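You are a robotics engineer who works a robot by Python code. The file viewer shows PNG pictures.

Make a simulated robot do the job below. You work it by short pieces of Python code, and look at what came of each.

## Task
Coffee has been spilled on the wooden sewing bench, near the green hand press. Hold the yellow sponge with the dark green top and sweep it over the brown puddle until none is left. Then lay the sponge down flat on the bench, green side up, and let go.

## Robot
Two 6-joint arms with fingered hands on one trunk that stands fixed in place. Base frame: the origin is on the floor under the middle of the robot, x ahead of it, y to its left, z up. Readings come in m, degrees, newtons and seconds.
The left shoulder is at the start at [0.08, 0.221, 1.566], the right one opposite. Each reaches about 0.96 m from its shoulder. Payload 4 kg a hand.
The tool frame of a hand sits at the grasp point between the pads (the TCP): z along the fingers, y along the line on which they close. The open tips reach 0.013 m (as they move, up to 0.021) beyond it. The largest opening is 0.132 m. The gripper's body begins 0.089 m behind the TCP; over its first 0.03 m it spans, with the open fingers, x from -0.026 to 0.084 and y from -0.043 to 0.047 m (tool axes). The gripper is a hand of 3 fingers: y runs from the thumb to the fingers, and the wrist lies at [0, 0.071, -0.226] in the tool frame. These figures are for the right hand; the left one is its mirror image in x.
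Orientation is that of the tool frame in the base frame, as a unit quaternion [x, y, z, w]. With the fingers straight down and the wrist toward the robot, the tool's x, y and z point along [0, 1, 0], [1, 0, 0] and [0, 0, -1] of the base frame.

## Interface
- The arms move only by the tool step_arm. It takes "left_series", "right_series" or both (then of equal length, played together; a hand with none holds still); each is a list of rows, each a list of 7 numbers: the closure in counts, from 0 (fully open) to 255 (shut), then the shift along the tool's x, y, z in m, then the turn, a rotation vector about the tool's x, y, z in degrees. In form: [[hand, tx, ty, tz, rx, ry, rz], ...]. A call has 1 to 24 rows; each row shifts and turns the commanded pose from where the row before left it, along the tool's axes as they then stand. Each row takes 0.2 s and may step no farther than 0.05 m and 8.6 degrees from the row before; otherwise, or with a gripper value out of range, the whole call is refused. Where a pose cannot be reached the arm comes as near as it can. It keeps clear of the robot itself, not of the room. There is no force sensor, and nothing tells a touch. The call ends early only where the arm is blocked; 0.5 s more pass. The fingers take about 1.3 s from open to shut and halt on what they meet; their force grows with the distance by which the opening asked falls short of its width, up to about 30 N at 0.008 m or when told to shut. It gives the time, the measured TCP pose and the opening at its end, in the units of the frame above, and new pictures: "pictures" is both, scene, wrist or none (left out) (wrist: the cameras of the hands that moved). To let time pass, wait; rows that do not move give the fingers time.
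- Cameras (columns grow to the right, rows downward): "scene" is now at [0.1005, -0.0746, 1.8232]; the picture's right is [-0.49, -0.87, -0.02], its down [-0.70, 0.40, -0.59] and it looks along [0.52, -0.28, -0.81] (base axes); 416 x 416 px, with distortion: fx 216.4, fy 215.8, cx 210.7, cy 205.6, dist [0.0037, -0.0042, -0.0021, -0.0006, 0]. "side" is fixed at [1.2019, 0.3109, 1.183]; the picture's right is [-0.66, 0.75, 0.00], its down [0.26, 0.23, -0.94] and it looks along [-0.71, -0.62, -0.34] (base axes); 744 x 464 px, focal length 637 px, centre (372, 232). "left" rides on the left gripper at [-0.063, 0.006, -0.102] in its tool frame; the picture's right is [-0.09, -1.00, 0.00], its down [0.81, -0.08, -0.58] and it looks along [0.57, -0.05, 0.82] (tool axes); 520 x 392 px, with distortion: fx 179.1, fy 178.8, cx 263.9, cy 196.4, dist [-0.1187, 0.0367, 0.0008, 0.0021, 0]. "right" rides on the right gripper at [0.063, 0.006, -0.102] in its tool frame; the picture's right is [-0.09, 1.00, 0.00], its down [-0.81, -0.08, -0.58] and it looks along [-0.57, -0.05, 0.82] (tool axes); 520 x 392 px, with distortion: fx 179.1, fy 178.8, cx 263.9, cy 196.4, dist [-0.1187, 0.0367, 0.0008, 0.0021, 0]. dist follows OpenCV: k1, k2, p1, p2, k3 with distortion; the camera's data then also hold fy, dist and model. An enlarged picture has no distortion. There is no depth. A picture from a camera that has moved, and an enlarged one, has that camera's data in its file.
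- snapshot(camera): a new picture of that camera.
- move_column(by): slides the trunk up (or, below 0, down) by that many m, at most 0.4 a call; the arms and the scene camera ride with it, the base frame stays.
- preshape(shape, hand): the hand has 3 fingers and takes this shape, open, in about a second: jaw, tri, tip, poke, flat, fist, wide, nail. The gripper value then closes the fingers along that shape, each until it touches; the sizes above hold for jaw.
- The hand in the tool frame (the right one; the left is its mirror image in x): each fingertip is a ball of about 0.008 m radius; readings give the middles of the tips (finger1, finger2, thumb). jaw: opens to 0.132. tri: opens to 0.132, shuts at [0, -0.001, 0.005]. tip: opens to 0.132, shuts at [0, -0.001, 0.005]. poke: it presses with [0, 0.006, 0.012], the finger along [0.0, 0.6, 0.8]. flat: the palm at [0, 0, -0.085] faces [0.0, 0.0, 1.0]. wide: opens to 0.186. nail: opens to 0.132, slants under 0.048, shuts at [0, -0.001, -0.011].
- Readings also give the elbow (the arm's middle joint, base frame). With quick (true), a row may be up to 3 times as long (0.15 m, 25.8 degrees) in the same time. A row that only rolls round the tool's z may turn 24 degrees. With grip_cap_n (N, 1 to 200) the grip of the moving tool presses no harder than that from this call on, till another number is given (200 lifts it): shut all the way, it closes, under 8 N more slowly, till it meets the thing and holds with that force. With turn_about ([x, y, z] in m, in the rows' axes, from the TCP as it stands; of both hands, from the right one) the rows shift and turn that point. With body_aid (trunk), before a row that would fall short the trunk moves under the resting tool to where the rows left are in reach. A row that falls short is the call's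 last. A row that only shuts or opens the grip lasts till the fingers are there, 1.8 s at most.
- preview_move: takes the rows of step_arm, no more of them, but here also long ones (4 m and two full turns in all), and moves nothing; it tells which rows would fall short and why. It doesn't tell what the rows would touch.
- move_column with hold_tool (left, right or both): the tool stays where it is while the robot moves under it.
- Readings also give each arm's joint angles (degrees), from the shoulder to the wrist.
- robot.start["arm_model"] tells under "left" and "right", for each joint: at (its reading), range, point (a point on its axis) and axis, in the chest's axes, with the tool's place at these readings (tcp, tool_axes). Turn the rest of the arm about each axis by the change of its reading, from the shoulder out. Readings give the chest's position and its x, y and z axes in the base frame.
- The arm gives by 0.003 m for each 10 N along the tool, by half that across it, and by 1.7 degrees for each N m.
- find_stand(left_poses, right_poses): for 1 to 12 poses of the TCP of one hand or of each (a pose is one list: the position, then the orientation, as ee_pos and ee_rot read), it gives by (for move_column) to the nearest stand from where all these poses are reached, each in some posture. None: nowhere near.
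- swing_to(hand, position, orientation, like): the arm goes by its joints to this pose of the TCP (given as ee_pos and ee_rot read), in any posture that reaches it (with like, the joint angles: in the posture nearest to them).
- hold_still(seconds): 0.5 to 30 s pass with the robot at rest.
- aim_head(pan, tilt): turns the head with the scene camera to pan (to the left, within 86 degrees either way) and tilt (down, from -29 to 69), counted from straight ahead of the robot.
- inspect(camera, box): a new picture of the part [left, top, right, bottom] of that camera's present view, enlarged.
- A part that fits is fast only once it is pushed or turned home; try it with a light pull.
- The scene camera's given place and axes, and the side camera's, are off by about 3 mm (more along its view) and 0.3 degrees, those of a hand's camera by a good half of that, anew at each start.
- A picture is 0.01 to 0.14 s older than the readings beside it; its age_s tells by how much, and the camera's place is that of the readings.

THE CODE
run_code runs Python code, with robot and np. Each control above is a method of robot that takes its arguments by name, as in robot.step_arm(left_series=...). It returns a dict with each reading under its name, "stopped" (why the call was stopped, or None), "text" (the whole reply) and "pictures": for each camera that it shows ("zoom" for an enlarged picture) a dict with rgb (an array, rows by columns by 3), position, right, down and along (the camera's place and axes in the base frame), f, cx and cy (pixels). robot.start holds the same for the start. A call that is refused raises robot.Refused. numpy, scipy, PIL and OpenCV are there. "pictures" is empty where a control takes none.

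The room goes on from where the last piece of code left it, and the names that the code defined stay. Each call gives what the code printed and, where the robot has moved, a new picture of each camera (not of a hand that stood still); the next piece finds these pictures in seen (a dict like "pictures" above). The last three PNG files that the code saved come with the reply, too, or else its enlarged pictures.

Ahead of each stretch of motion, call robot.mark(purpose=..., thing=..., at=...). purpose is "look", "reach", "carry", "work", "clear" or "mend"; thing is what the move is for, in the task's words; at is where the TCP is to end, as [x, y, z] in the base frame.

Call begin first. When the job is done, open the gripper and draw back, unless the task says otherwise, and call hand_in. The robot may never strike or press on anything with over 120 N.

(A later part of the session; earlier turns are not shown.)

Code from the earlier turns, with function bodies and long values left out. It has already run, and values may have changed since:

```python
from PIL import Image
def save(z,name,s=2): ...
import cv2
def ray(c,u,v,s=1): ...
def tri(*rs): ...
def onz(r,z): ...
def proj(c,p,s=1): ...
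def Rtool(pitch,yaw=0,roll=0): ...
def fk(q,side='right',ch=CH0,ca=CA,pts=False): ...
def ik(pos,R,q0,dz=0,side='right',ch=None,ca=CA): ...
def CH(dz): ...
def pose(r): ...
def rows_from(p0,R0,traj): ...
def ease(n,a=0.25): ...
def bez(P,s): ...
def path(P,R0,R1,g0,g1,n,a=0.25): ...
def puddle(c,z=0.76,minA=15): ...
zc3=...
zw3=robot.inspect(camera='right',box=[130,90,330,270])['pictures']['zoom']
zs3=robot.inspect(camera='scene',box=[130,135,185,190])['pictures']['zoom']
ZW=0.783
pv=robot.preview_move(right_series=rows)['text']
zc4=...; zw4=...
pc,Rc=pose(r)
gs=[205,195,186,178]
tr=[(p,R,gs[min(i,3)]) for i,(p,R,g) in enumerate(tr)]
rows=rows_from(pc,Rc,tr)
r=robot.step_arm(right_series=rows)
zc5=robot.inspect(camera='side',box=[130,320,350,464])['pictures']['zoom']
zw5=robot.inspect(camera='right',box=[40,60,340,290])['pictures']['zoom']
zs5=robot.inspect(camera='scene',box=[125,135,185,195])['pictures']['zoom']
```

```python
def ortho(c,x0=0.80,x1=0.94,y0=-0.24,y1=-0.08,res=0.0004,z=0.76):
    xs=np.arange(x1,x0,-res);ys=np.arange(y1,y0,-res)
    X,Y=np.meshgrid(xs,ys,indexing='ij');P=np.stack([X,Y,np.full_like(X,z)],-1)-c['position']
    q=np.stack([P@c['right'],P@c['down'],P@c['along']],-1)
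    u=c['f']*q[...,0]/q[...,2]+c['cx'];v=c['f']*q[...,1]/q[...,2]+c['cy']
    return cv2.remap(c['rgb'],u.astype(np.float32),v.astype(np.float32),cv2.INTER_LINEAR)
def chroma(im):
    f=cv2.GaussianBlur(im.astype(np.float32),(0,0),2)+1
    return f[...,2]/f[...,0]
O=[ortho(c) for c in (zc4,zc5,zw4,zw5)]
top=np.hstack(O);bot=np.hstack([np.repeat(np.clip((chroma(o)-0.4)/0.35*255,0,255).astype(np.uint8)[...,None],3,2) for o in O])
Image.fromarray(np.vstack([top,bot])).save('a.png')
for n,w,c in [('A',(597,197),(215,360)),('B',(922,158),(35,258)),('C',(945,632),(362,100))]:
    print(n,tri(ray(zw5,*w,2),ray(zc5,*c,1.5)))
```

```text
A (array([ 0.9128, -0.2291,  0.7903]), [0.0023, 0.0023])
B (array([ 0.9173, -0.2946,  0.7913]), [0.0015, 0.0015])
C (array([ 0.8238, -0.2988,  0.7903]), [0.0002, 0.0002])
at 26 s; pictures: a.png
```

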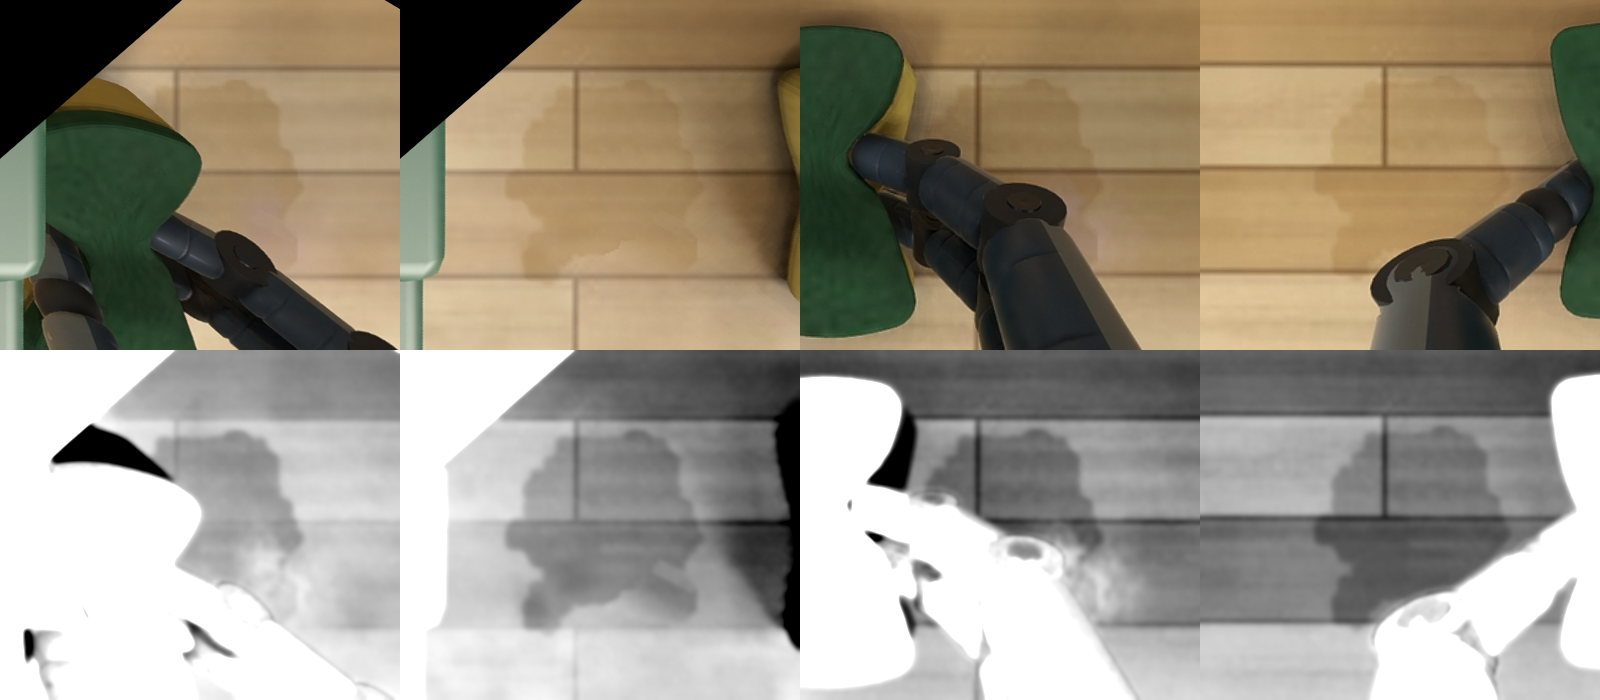

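```python
def contrast(o):
    f=o.astype(float)
    a=f[100:140,225:255].mean((0,1)); b=f[100:140,292:322].mean((0,1))
    return a/b,(a[2]/a[0])/(b[2]/b[0])
for o in O: print(contrast(o))
```

```text
(array([0.9353, 0.9007, 0.8197]), np.float64(0.8763424009535495))
(array([1.1396, 1.1444, 1.1345]), np.float64(0.9955031937018501))
(array([0.9451, 0.9051, 0.8345]), np.float64(0.882985422488154))
(array([1.0491, 1.0366, 0.986 ]), np.float64(0.9398771266782667))
at 26 s; pictures: none, as the robot has not moved
```

```python
def contrast2(o):
    f=o.astype(float)
    a=f[135:162,135:155].mean((0,1)); b=f[135:162,92:112].mean((0,1))
    return a/b,(a[2]/a[0])/(b[2]/b[0])
for o in (O[1],O[3]): print(contrast2(o))
for o in O:
    f=o.astype(float)[110:130].mean(0); print(np.round((f[:,2]/f[:,0])[230:310:5],3))
```

```text
(array([0.9089, 0.8803, 0.8098]), np.float64(0.8910085423886244))
(array([0.9331, 0.901 , 0.8342]), np.float64(0.8940603064170938))
code23:7: RuntimeWarning: invalid value encountered in divide
  f=o.astype(float)[110:130].mean(0); print(np.round((f[:,2]/f[:,0])[230:310:5],3))
[0.601 0.6   0.6   0.594 0.593 0.597 0.599 0.601 0.605 0.605 0.653 0.678
 0.677 0.679 0.682 0.685]
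[0.578 0.573 0.575 0.571 0.572 0.57  0.566 0.563 0.561 0.56  0.593 0.606
 0.601 0.591 0.583 0.58 ]
[0.545 0.541 0.55  0.546 0.544 0.549 0.546 0.551 0.549 0.55  0.594 0.622
 0.618 0.619 0.618 0.619]
[0.566 0.561 0.558 0.56  0.562 0.56  0.562 0.56  0.556 0.555 0.556 0.569
 0.607 0.604 0.599 0.597]
at 26 s; pictures: none, as the robot has not moved
```

```python
pc,Rc=pose(r)
a=pc+[0,0,-0.002];b=a+[0,0.15,0]
tr=path([a,b],Rc,Rc,190,190,12,0.25)+path([b,a+[0,-0.012,0]],Rc,Rc,190,190,12,0.25)
rows=rows_from(pc,Rc,tr)
pv=robot.preview_move(right_series=rows)['text'];print(pv)
if pv.startswith('every row'):
    robot.mark(purpose='work',thing='brown puddle',at=[float(x) for x in tr[-1][0]])
    r=robot.step_arm(right_series=rows);print(r['text'])
    zc6=robot.inspect(camera='side',box=[130,320,350,464])['pictures']['zoom'];save(zc6,'a.png',1.5)
    zw6=robot.inspect(camera='right',box=[40,60,340,290])['pictures']['zoom'];save(zw6,'b.png')
    for c in (zc6,zw6): print(contrast2(ortho(c)))
```

```text
every row is in reach
right fingertips at the last pose, as now bent (base frame): [[0.879, -0.306, 0.782], [0.859, -0.308, 0.77], [0.866, -0.248, 0.777]]
time: 31.5
left_ee_pos: [0.5614, 0.0598, 0.5363]
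left_ee_rot: [0.707, 0.707, 0.001, -0.002]
left_opening: 0.1319
left_shape: jaw
left_fingertips: [[-0.0111, 0.0739, 0.0049], [0.012, 0.0745, 0.0051], [-0.0004, -0.0753, 0.0038]]
left_joint angles: [-14.8, 35.6, 0.0, 39.3, 11.1, -113.2, 15.3]
left_elbow: [0.3217, 0.1566, 0.8857]
right_ee_pos: [0.8647, -0.276, 0.7817]
right_ee_rot: [0.961, 0.023, 0.276, -0.003]
right_opening: 0.0343
right_shape: jaw
right_fingertips: [[0.0123, 0.0274, 0.0053], [-0.0112, 0.0277, 0.007], [0.0002, -0.0265, 0.0052]]
right_joint angles: [9.5, 55.4, 0.0, 39.9, 45.5, -78.2, 62.7]
right_elbow: [0.4041, -0.2733, 0.9861]
right joints allow a turn about the tool's z of: [90.0, -20.0]
trunk travel left (down, up): [-0.419, 0.421]
chest position: [0.0045, -0.0235, 1.1706]
chest axes: [[1.0, 0.0001, -0.0035], [0.0, 0.9998, 0.0204], [0.0035, -0.0204, 0.9998]]
head pan, tilt: [-29.3, 53.0]
(array([0.9243, 0.9018, 0.852 ]), np.float64(0.9218486024015767))
(array([0.9399, 0.9163, 0.872 ]), np.float64(0.9277785653752325))
at 32 s; pictures: scene, right, side, a.png, b.png
```

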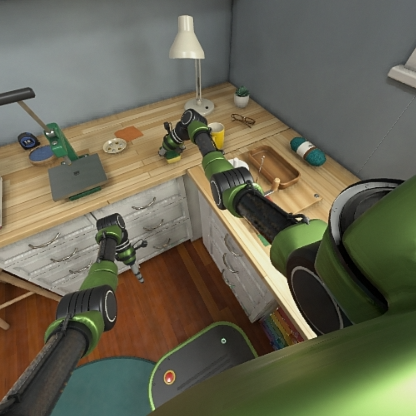

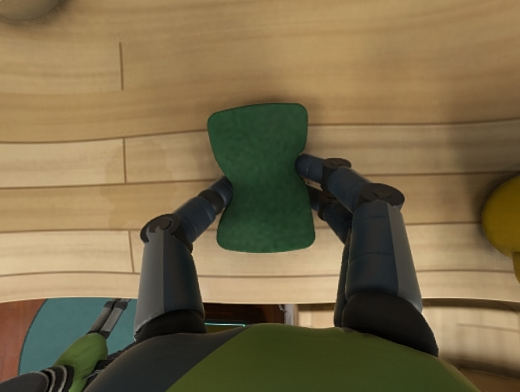

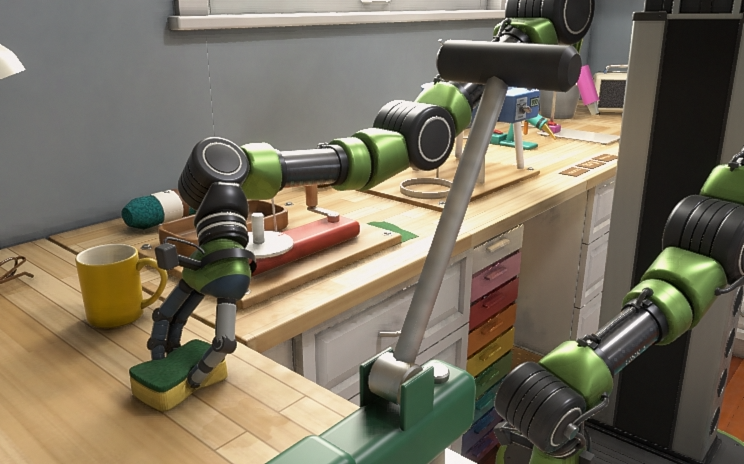

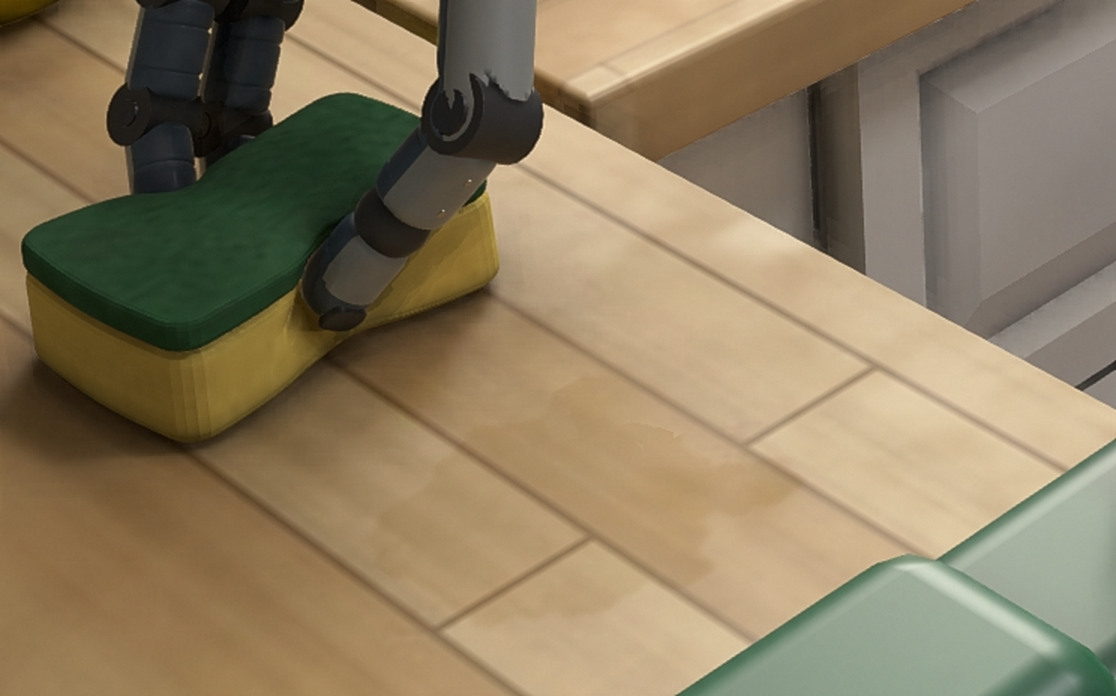

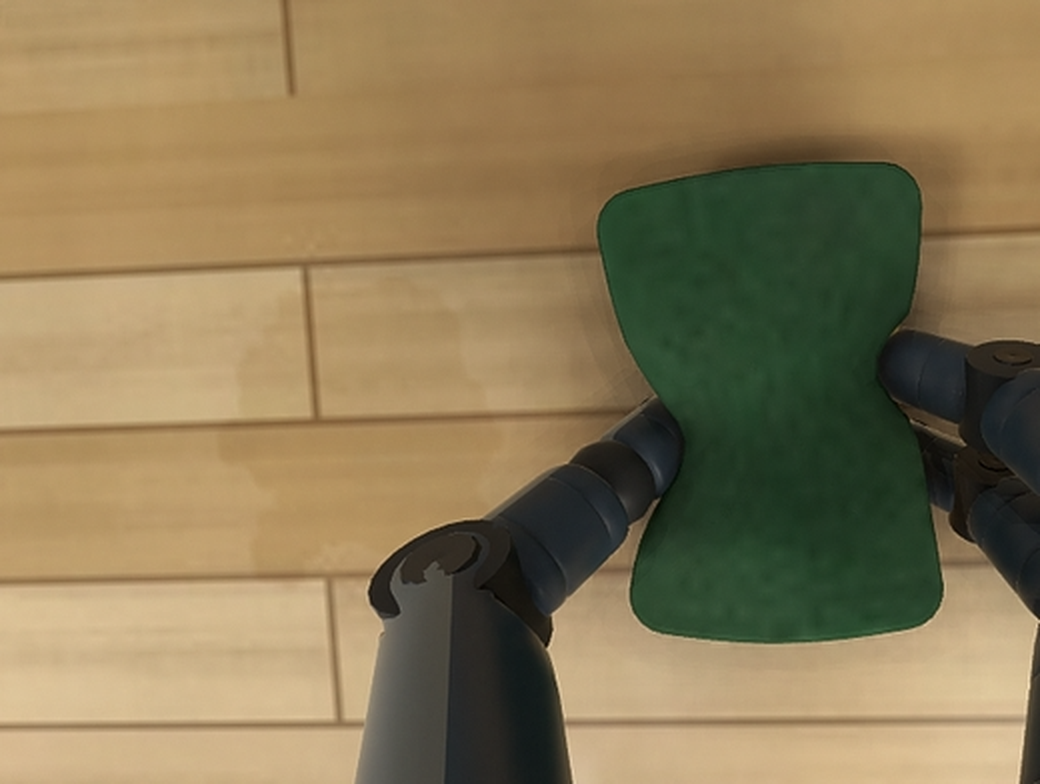

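```python
r=robot.hold_still(seconds=4)
zc7=robot.inspect(camera='side',box=[130,320,350,464])['pictures']['zoom'];save(zc7,'a.png',1.5)
zw7=robot.inspect(camera='right',box=[40,60,340,290])['pictures']['zoom']
for c in (zc7,zw7): print(contrast2(ortho(c)))
O=[ortho(c) for c in (zc5,zc6,zc7)]
top=np.hstack(O);bot=np.hstack([np.repeat(np.clip((chroma(o)-0.45)/0.3*255,0,255).astype(np.uint8)[...,None],3,2) for o in O])
Image.fromarray(np.vstack([top,bot])).save('b.png');print(r['time'],r['right_opening'])
```

```text
(array([0.9384, 0.9198, 0.8809]), np.float64(0.9387642947361683))
(array([0.9525, 0.93  , 0.898 ]), np.float64(0.942806366546779))
35.5 0.0343
at 36 s; pictures: scene, side, a.png, b.png
```

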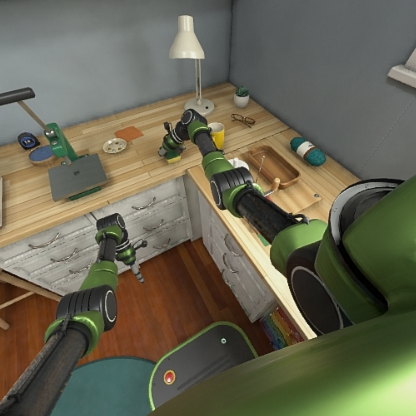

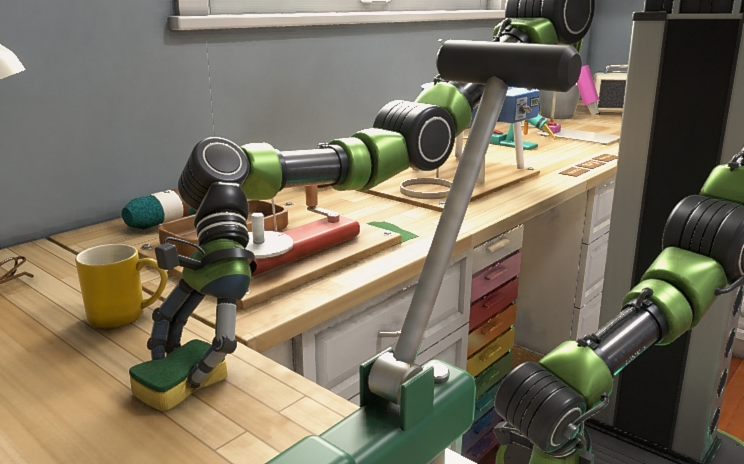

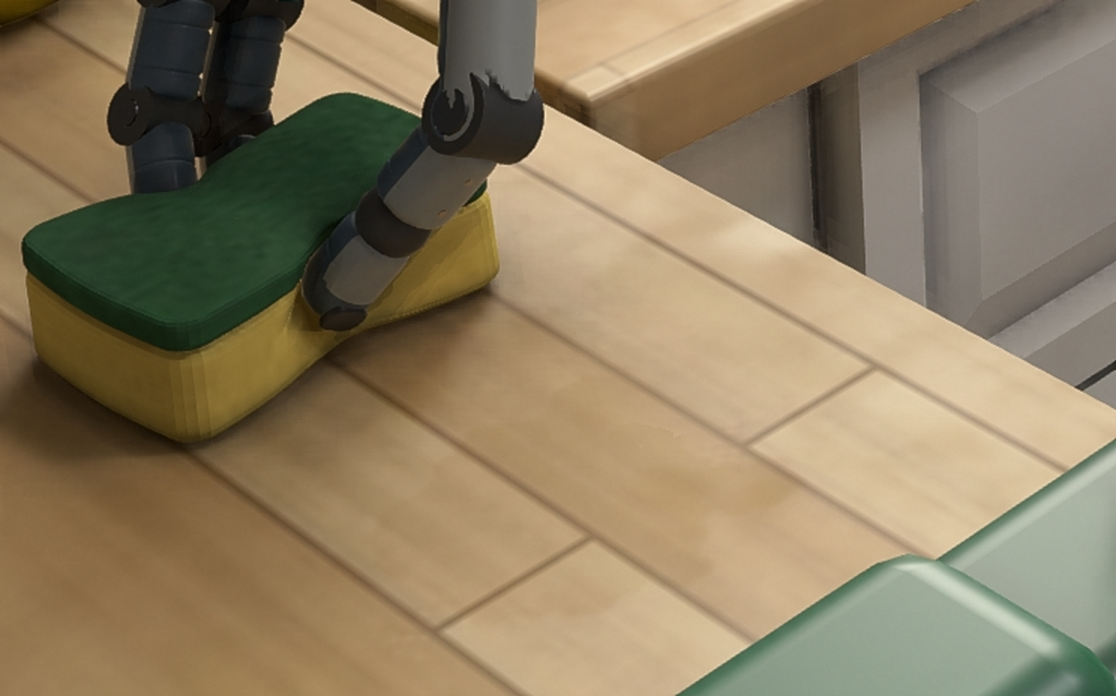

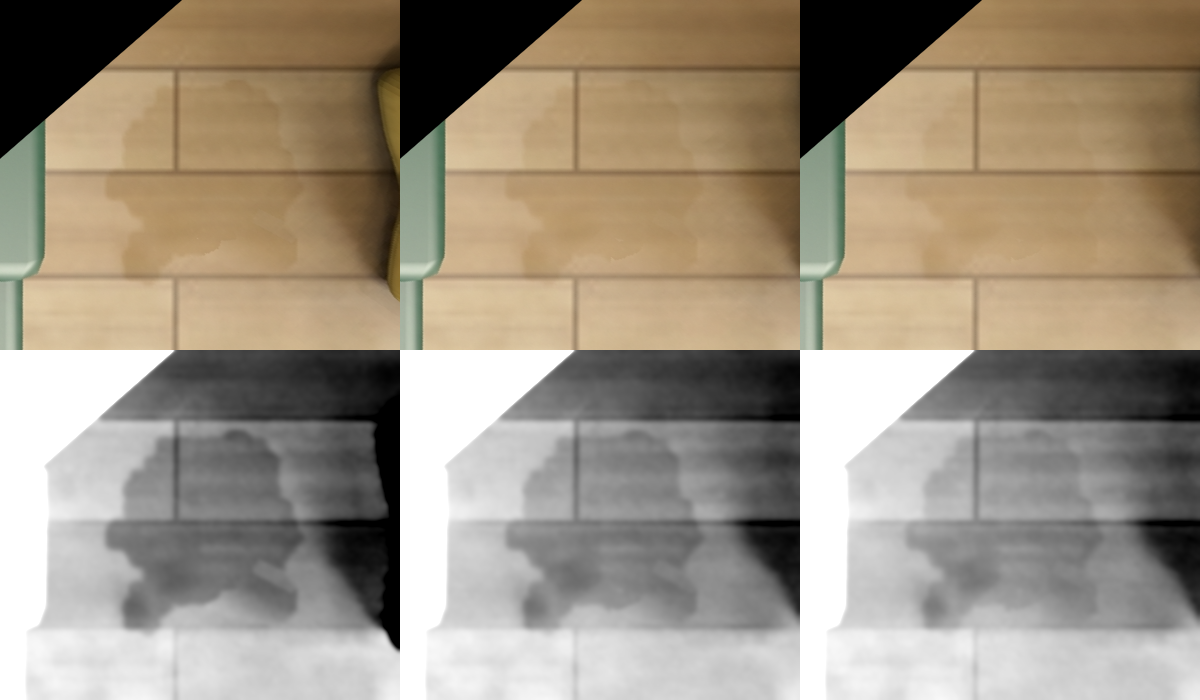

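```python
pc,Rc=pose(r)
PE=np.array([0.785,-0.276,0.90])
tr=[(pc+[0,0,0.001],Rc,160),(pc+[0,0,0.002],Rc,130),(pc+[0,0,0.002],Rc,100),(pc+[0,0,0.002],Rc,75),(pc+[0,0,0.002],Rc,60)]
tr+=path([pc+[0,0,0.002],pc+[-0.015,0,0.06],PE],Rc,Rc,55,0,8,0.35)
rows=rows_from(pc,Rc,tr)
pv=robot.preview_move(right_series=rows)['text'];print(pv)
if pv.startswith('every row'):
    robot.mark(purpose='clear',thing='yellow sponge',at=[float(x) for x in PE])
    r=robot.step_arm(right_series=rows);print(r['text'])
    zc8=robot.inspect(camera='side',box=[60,230,380,464])['pictures']['zoom'];save(zc8,'a.png',1.5)
    zw8=robot.inspect(camera='right',box=[70,20,370,220])['pictures']['zoom'];save(zw8,'b.png')
    zs8=robot.inspect(camera='scene',box=[95,110,235,210])['pictures']['zoom'];save(zs8,'c.png')
```

```text
every row is in reach
right fingertips at the last pose, as now bent (base frame): [[0.799, -0.305, 0.901], [0.779, -0.306, 0.888], [0.786, -0.251, 0.895]]
time: 39.9
left_ee_pos: [0.5616, 0.0597, 0.5363]
left_ee_rot: [0.707, 0.707, 0.001, -0.002]
left_opening: 0.1319
left_shape: jaw
left_fingertips: [[-0.0111, 0.0739, 0.0049], [0.012, 0.0745, 0.0051], [-0.0004, -0.0753, 0.0038]]
left_joint angles: [-14.8, 35.6, 0.0, 39.2, 11.1, -113.2, 15.3]
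left_elbow: [0.3217, 0.1566, 0.8857]
right_ee_pos: [0.7859, -0.2778, 0.8993]
right_ee_rot: [0.961, 0.023, 0.276, -0.003]
right_opening: 0.132
right_shape: jaw
right_fingertips: [[0.0125, 0.0735, 0.0049], [-0.0124, 0.0743, 0.0054], [-0.0007, -0.0751, 0.0049]]
right_joint angles: [10.6, 45.3, 0.0, 79.9, 45.6, -100.1, 83.2]
right_elbow: [0.3677, -0.2753, 0.9318]
right joints allow a turn about the tool's z of: [90.0, -20.0]
trunk travel left (down, up): [-0.419, 0.421]
chest position: [0.0046, -0.0239, 1.1706]
chest axes: [[1.0, 0.0001, -0.0036], [0.0, 0.9998, 0.0207], [0.0036, -0.0207, 0.9998]]
head pan, tilt: [-29.3, 53.0]
at 40 s; pictures: scene, right, side, a.png, b.png, c.png
```

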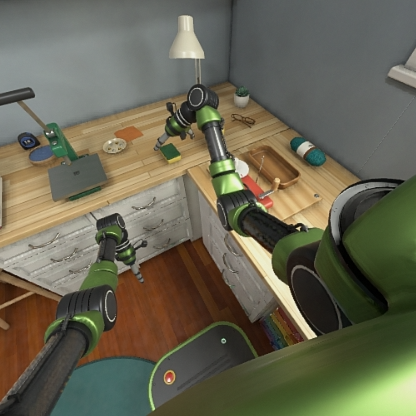

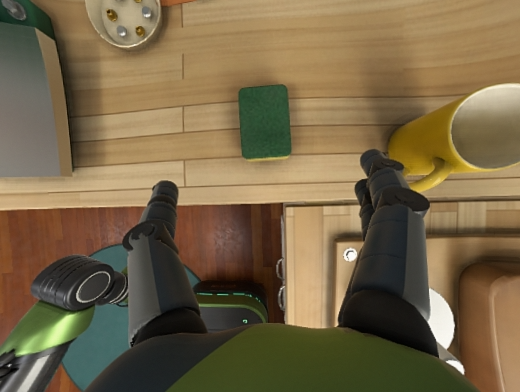

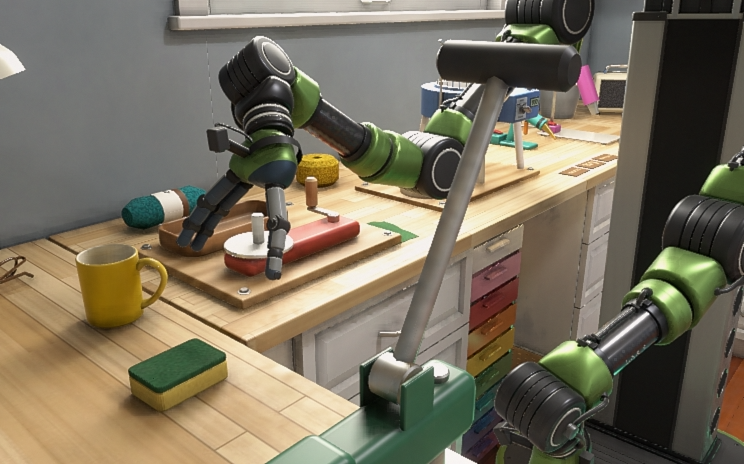

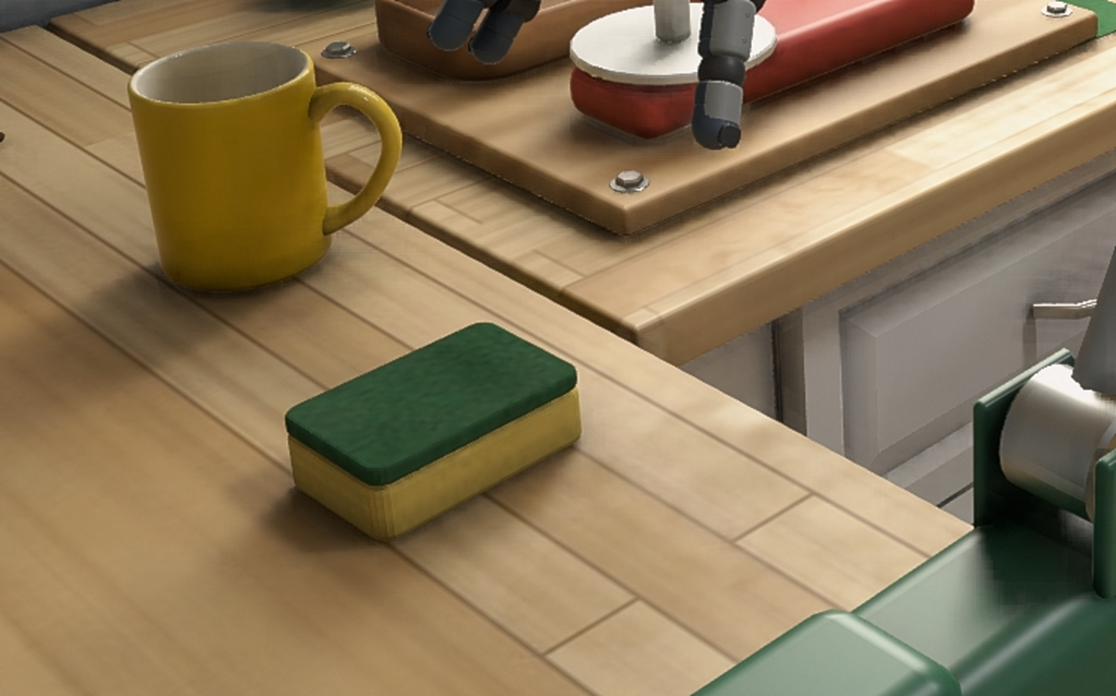

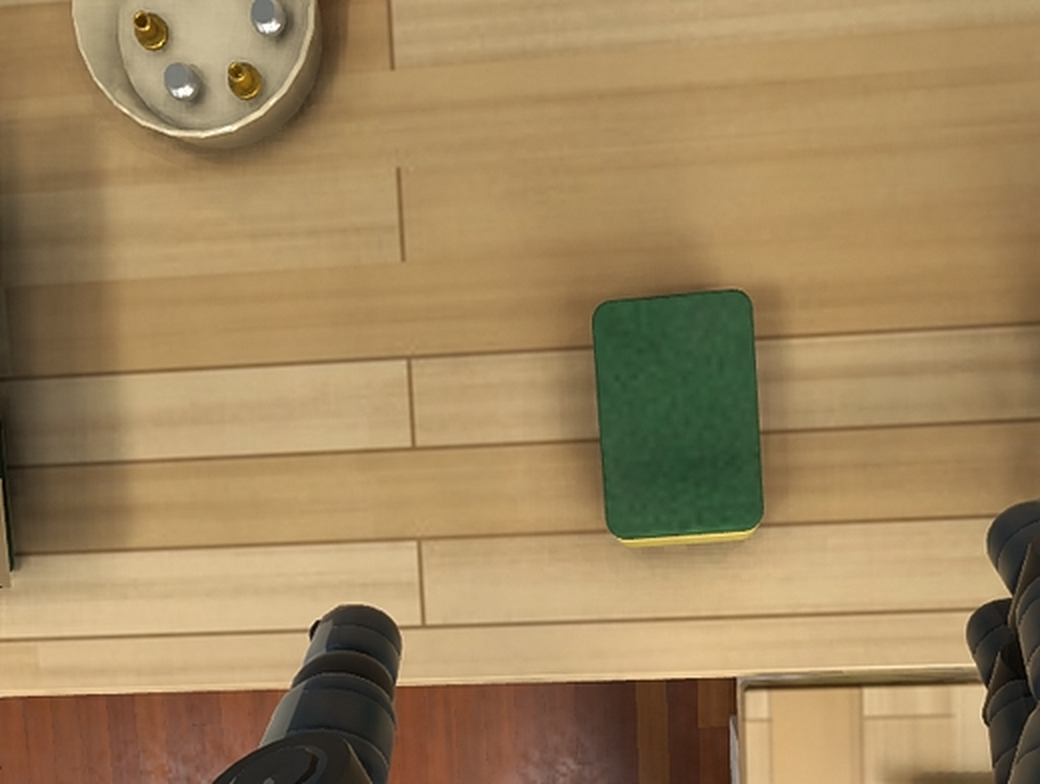

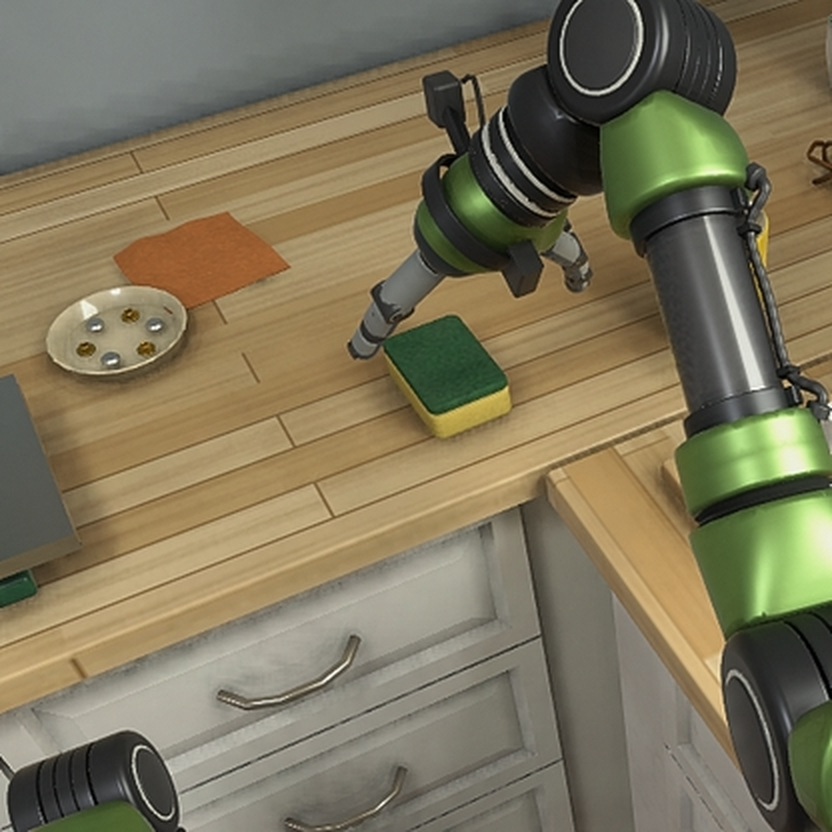

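Request:
hand_in()

```text
Handed in.
```

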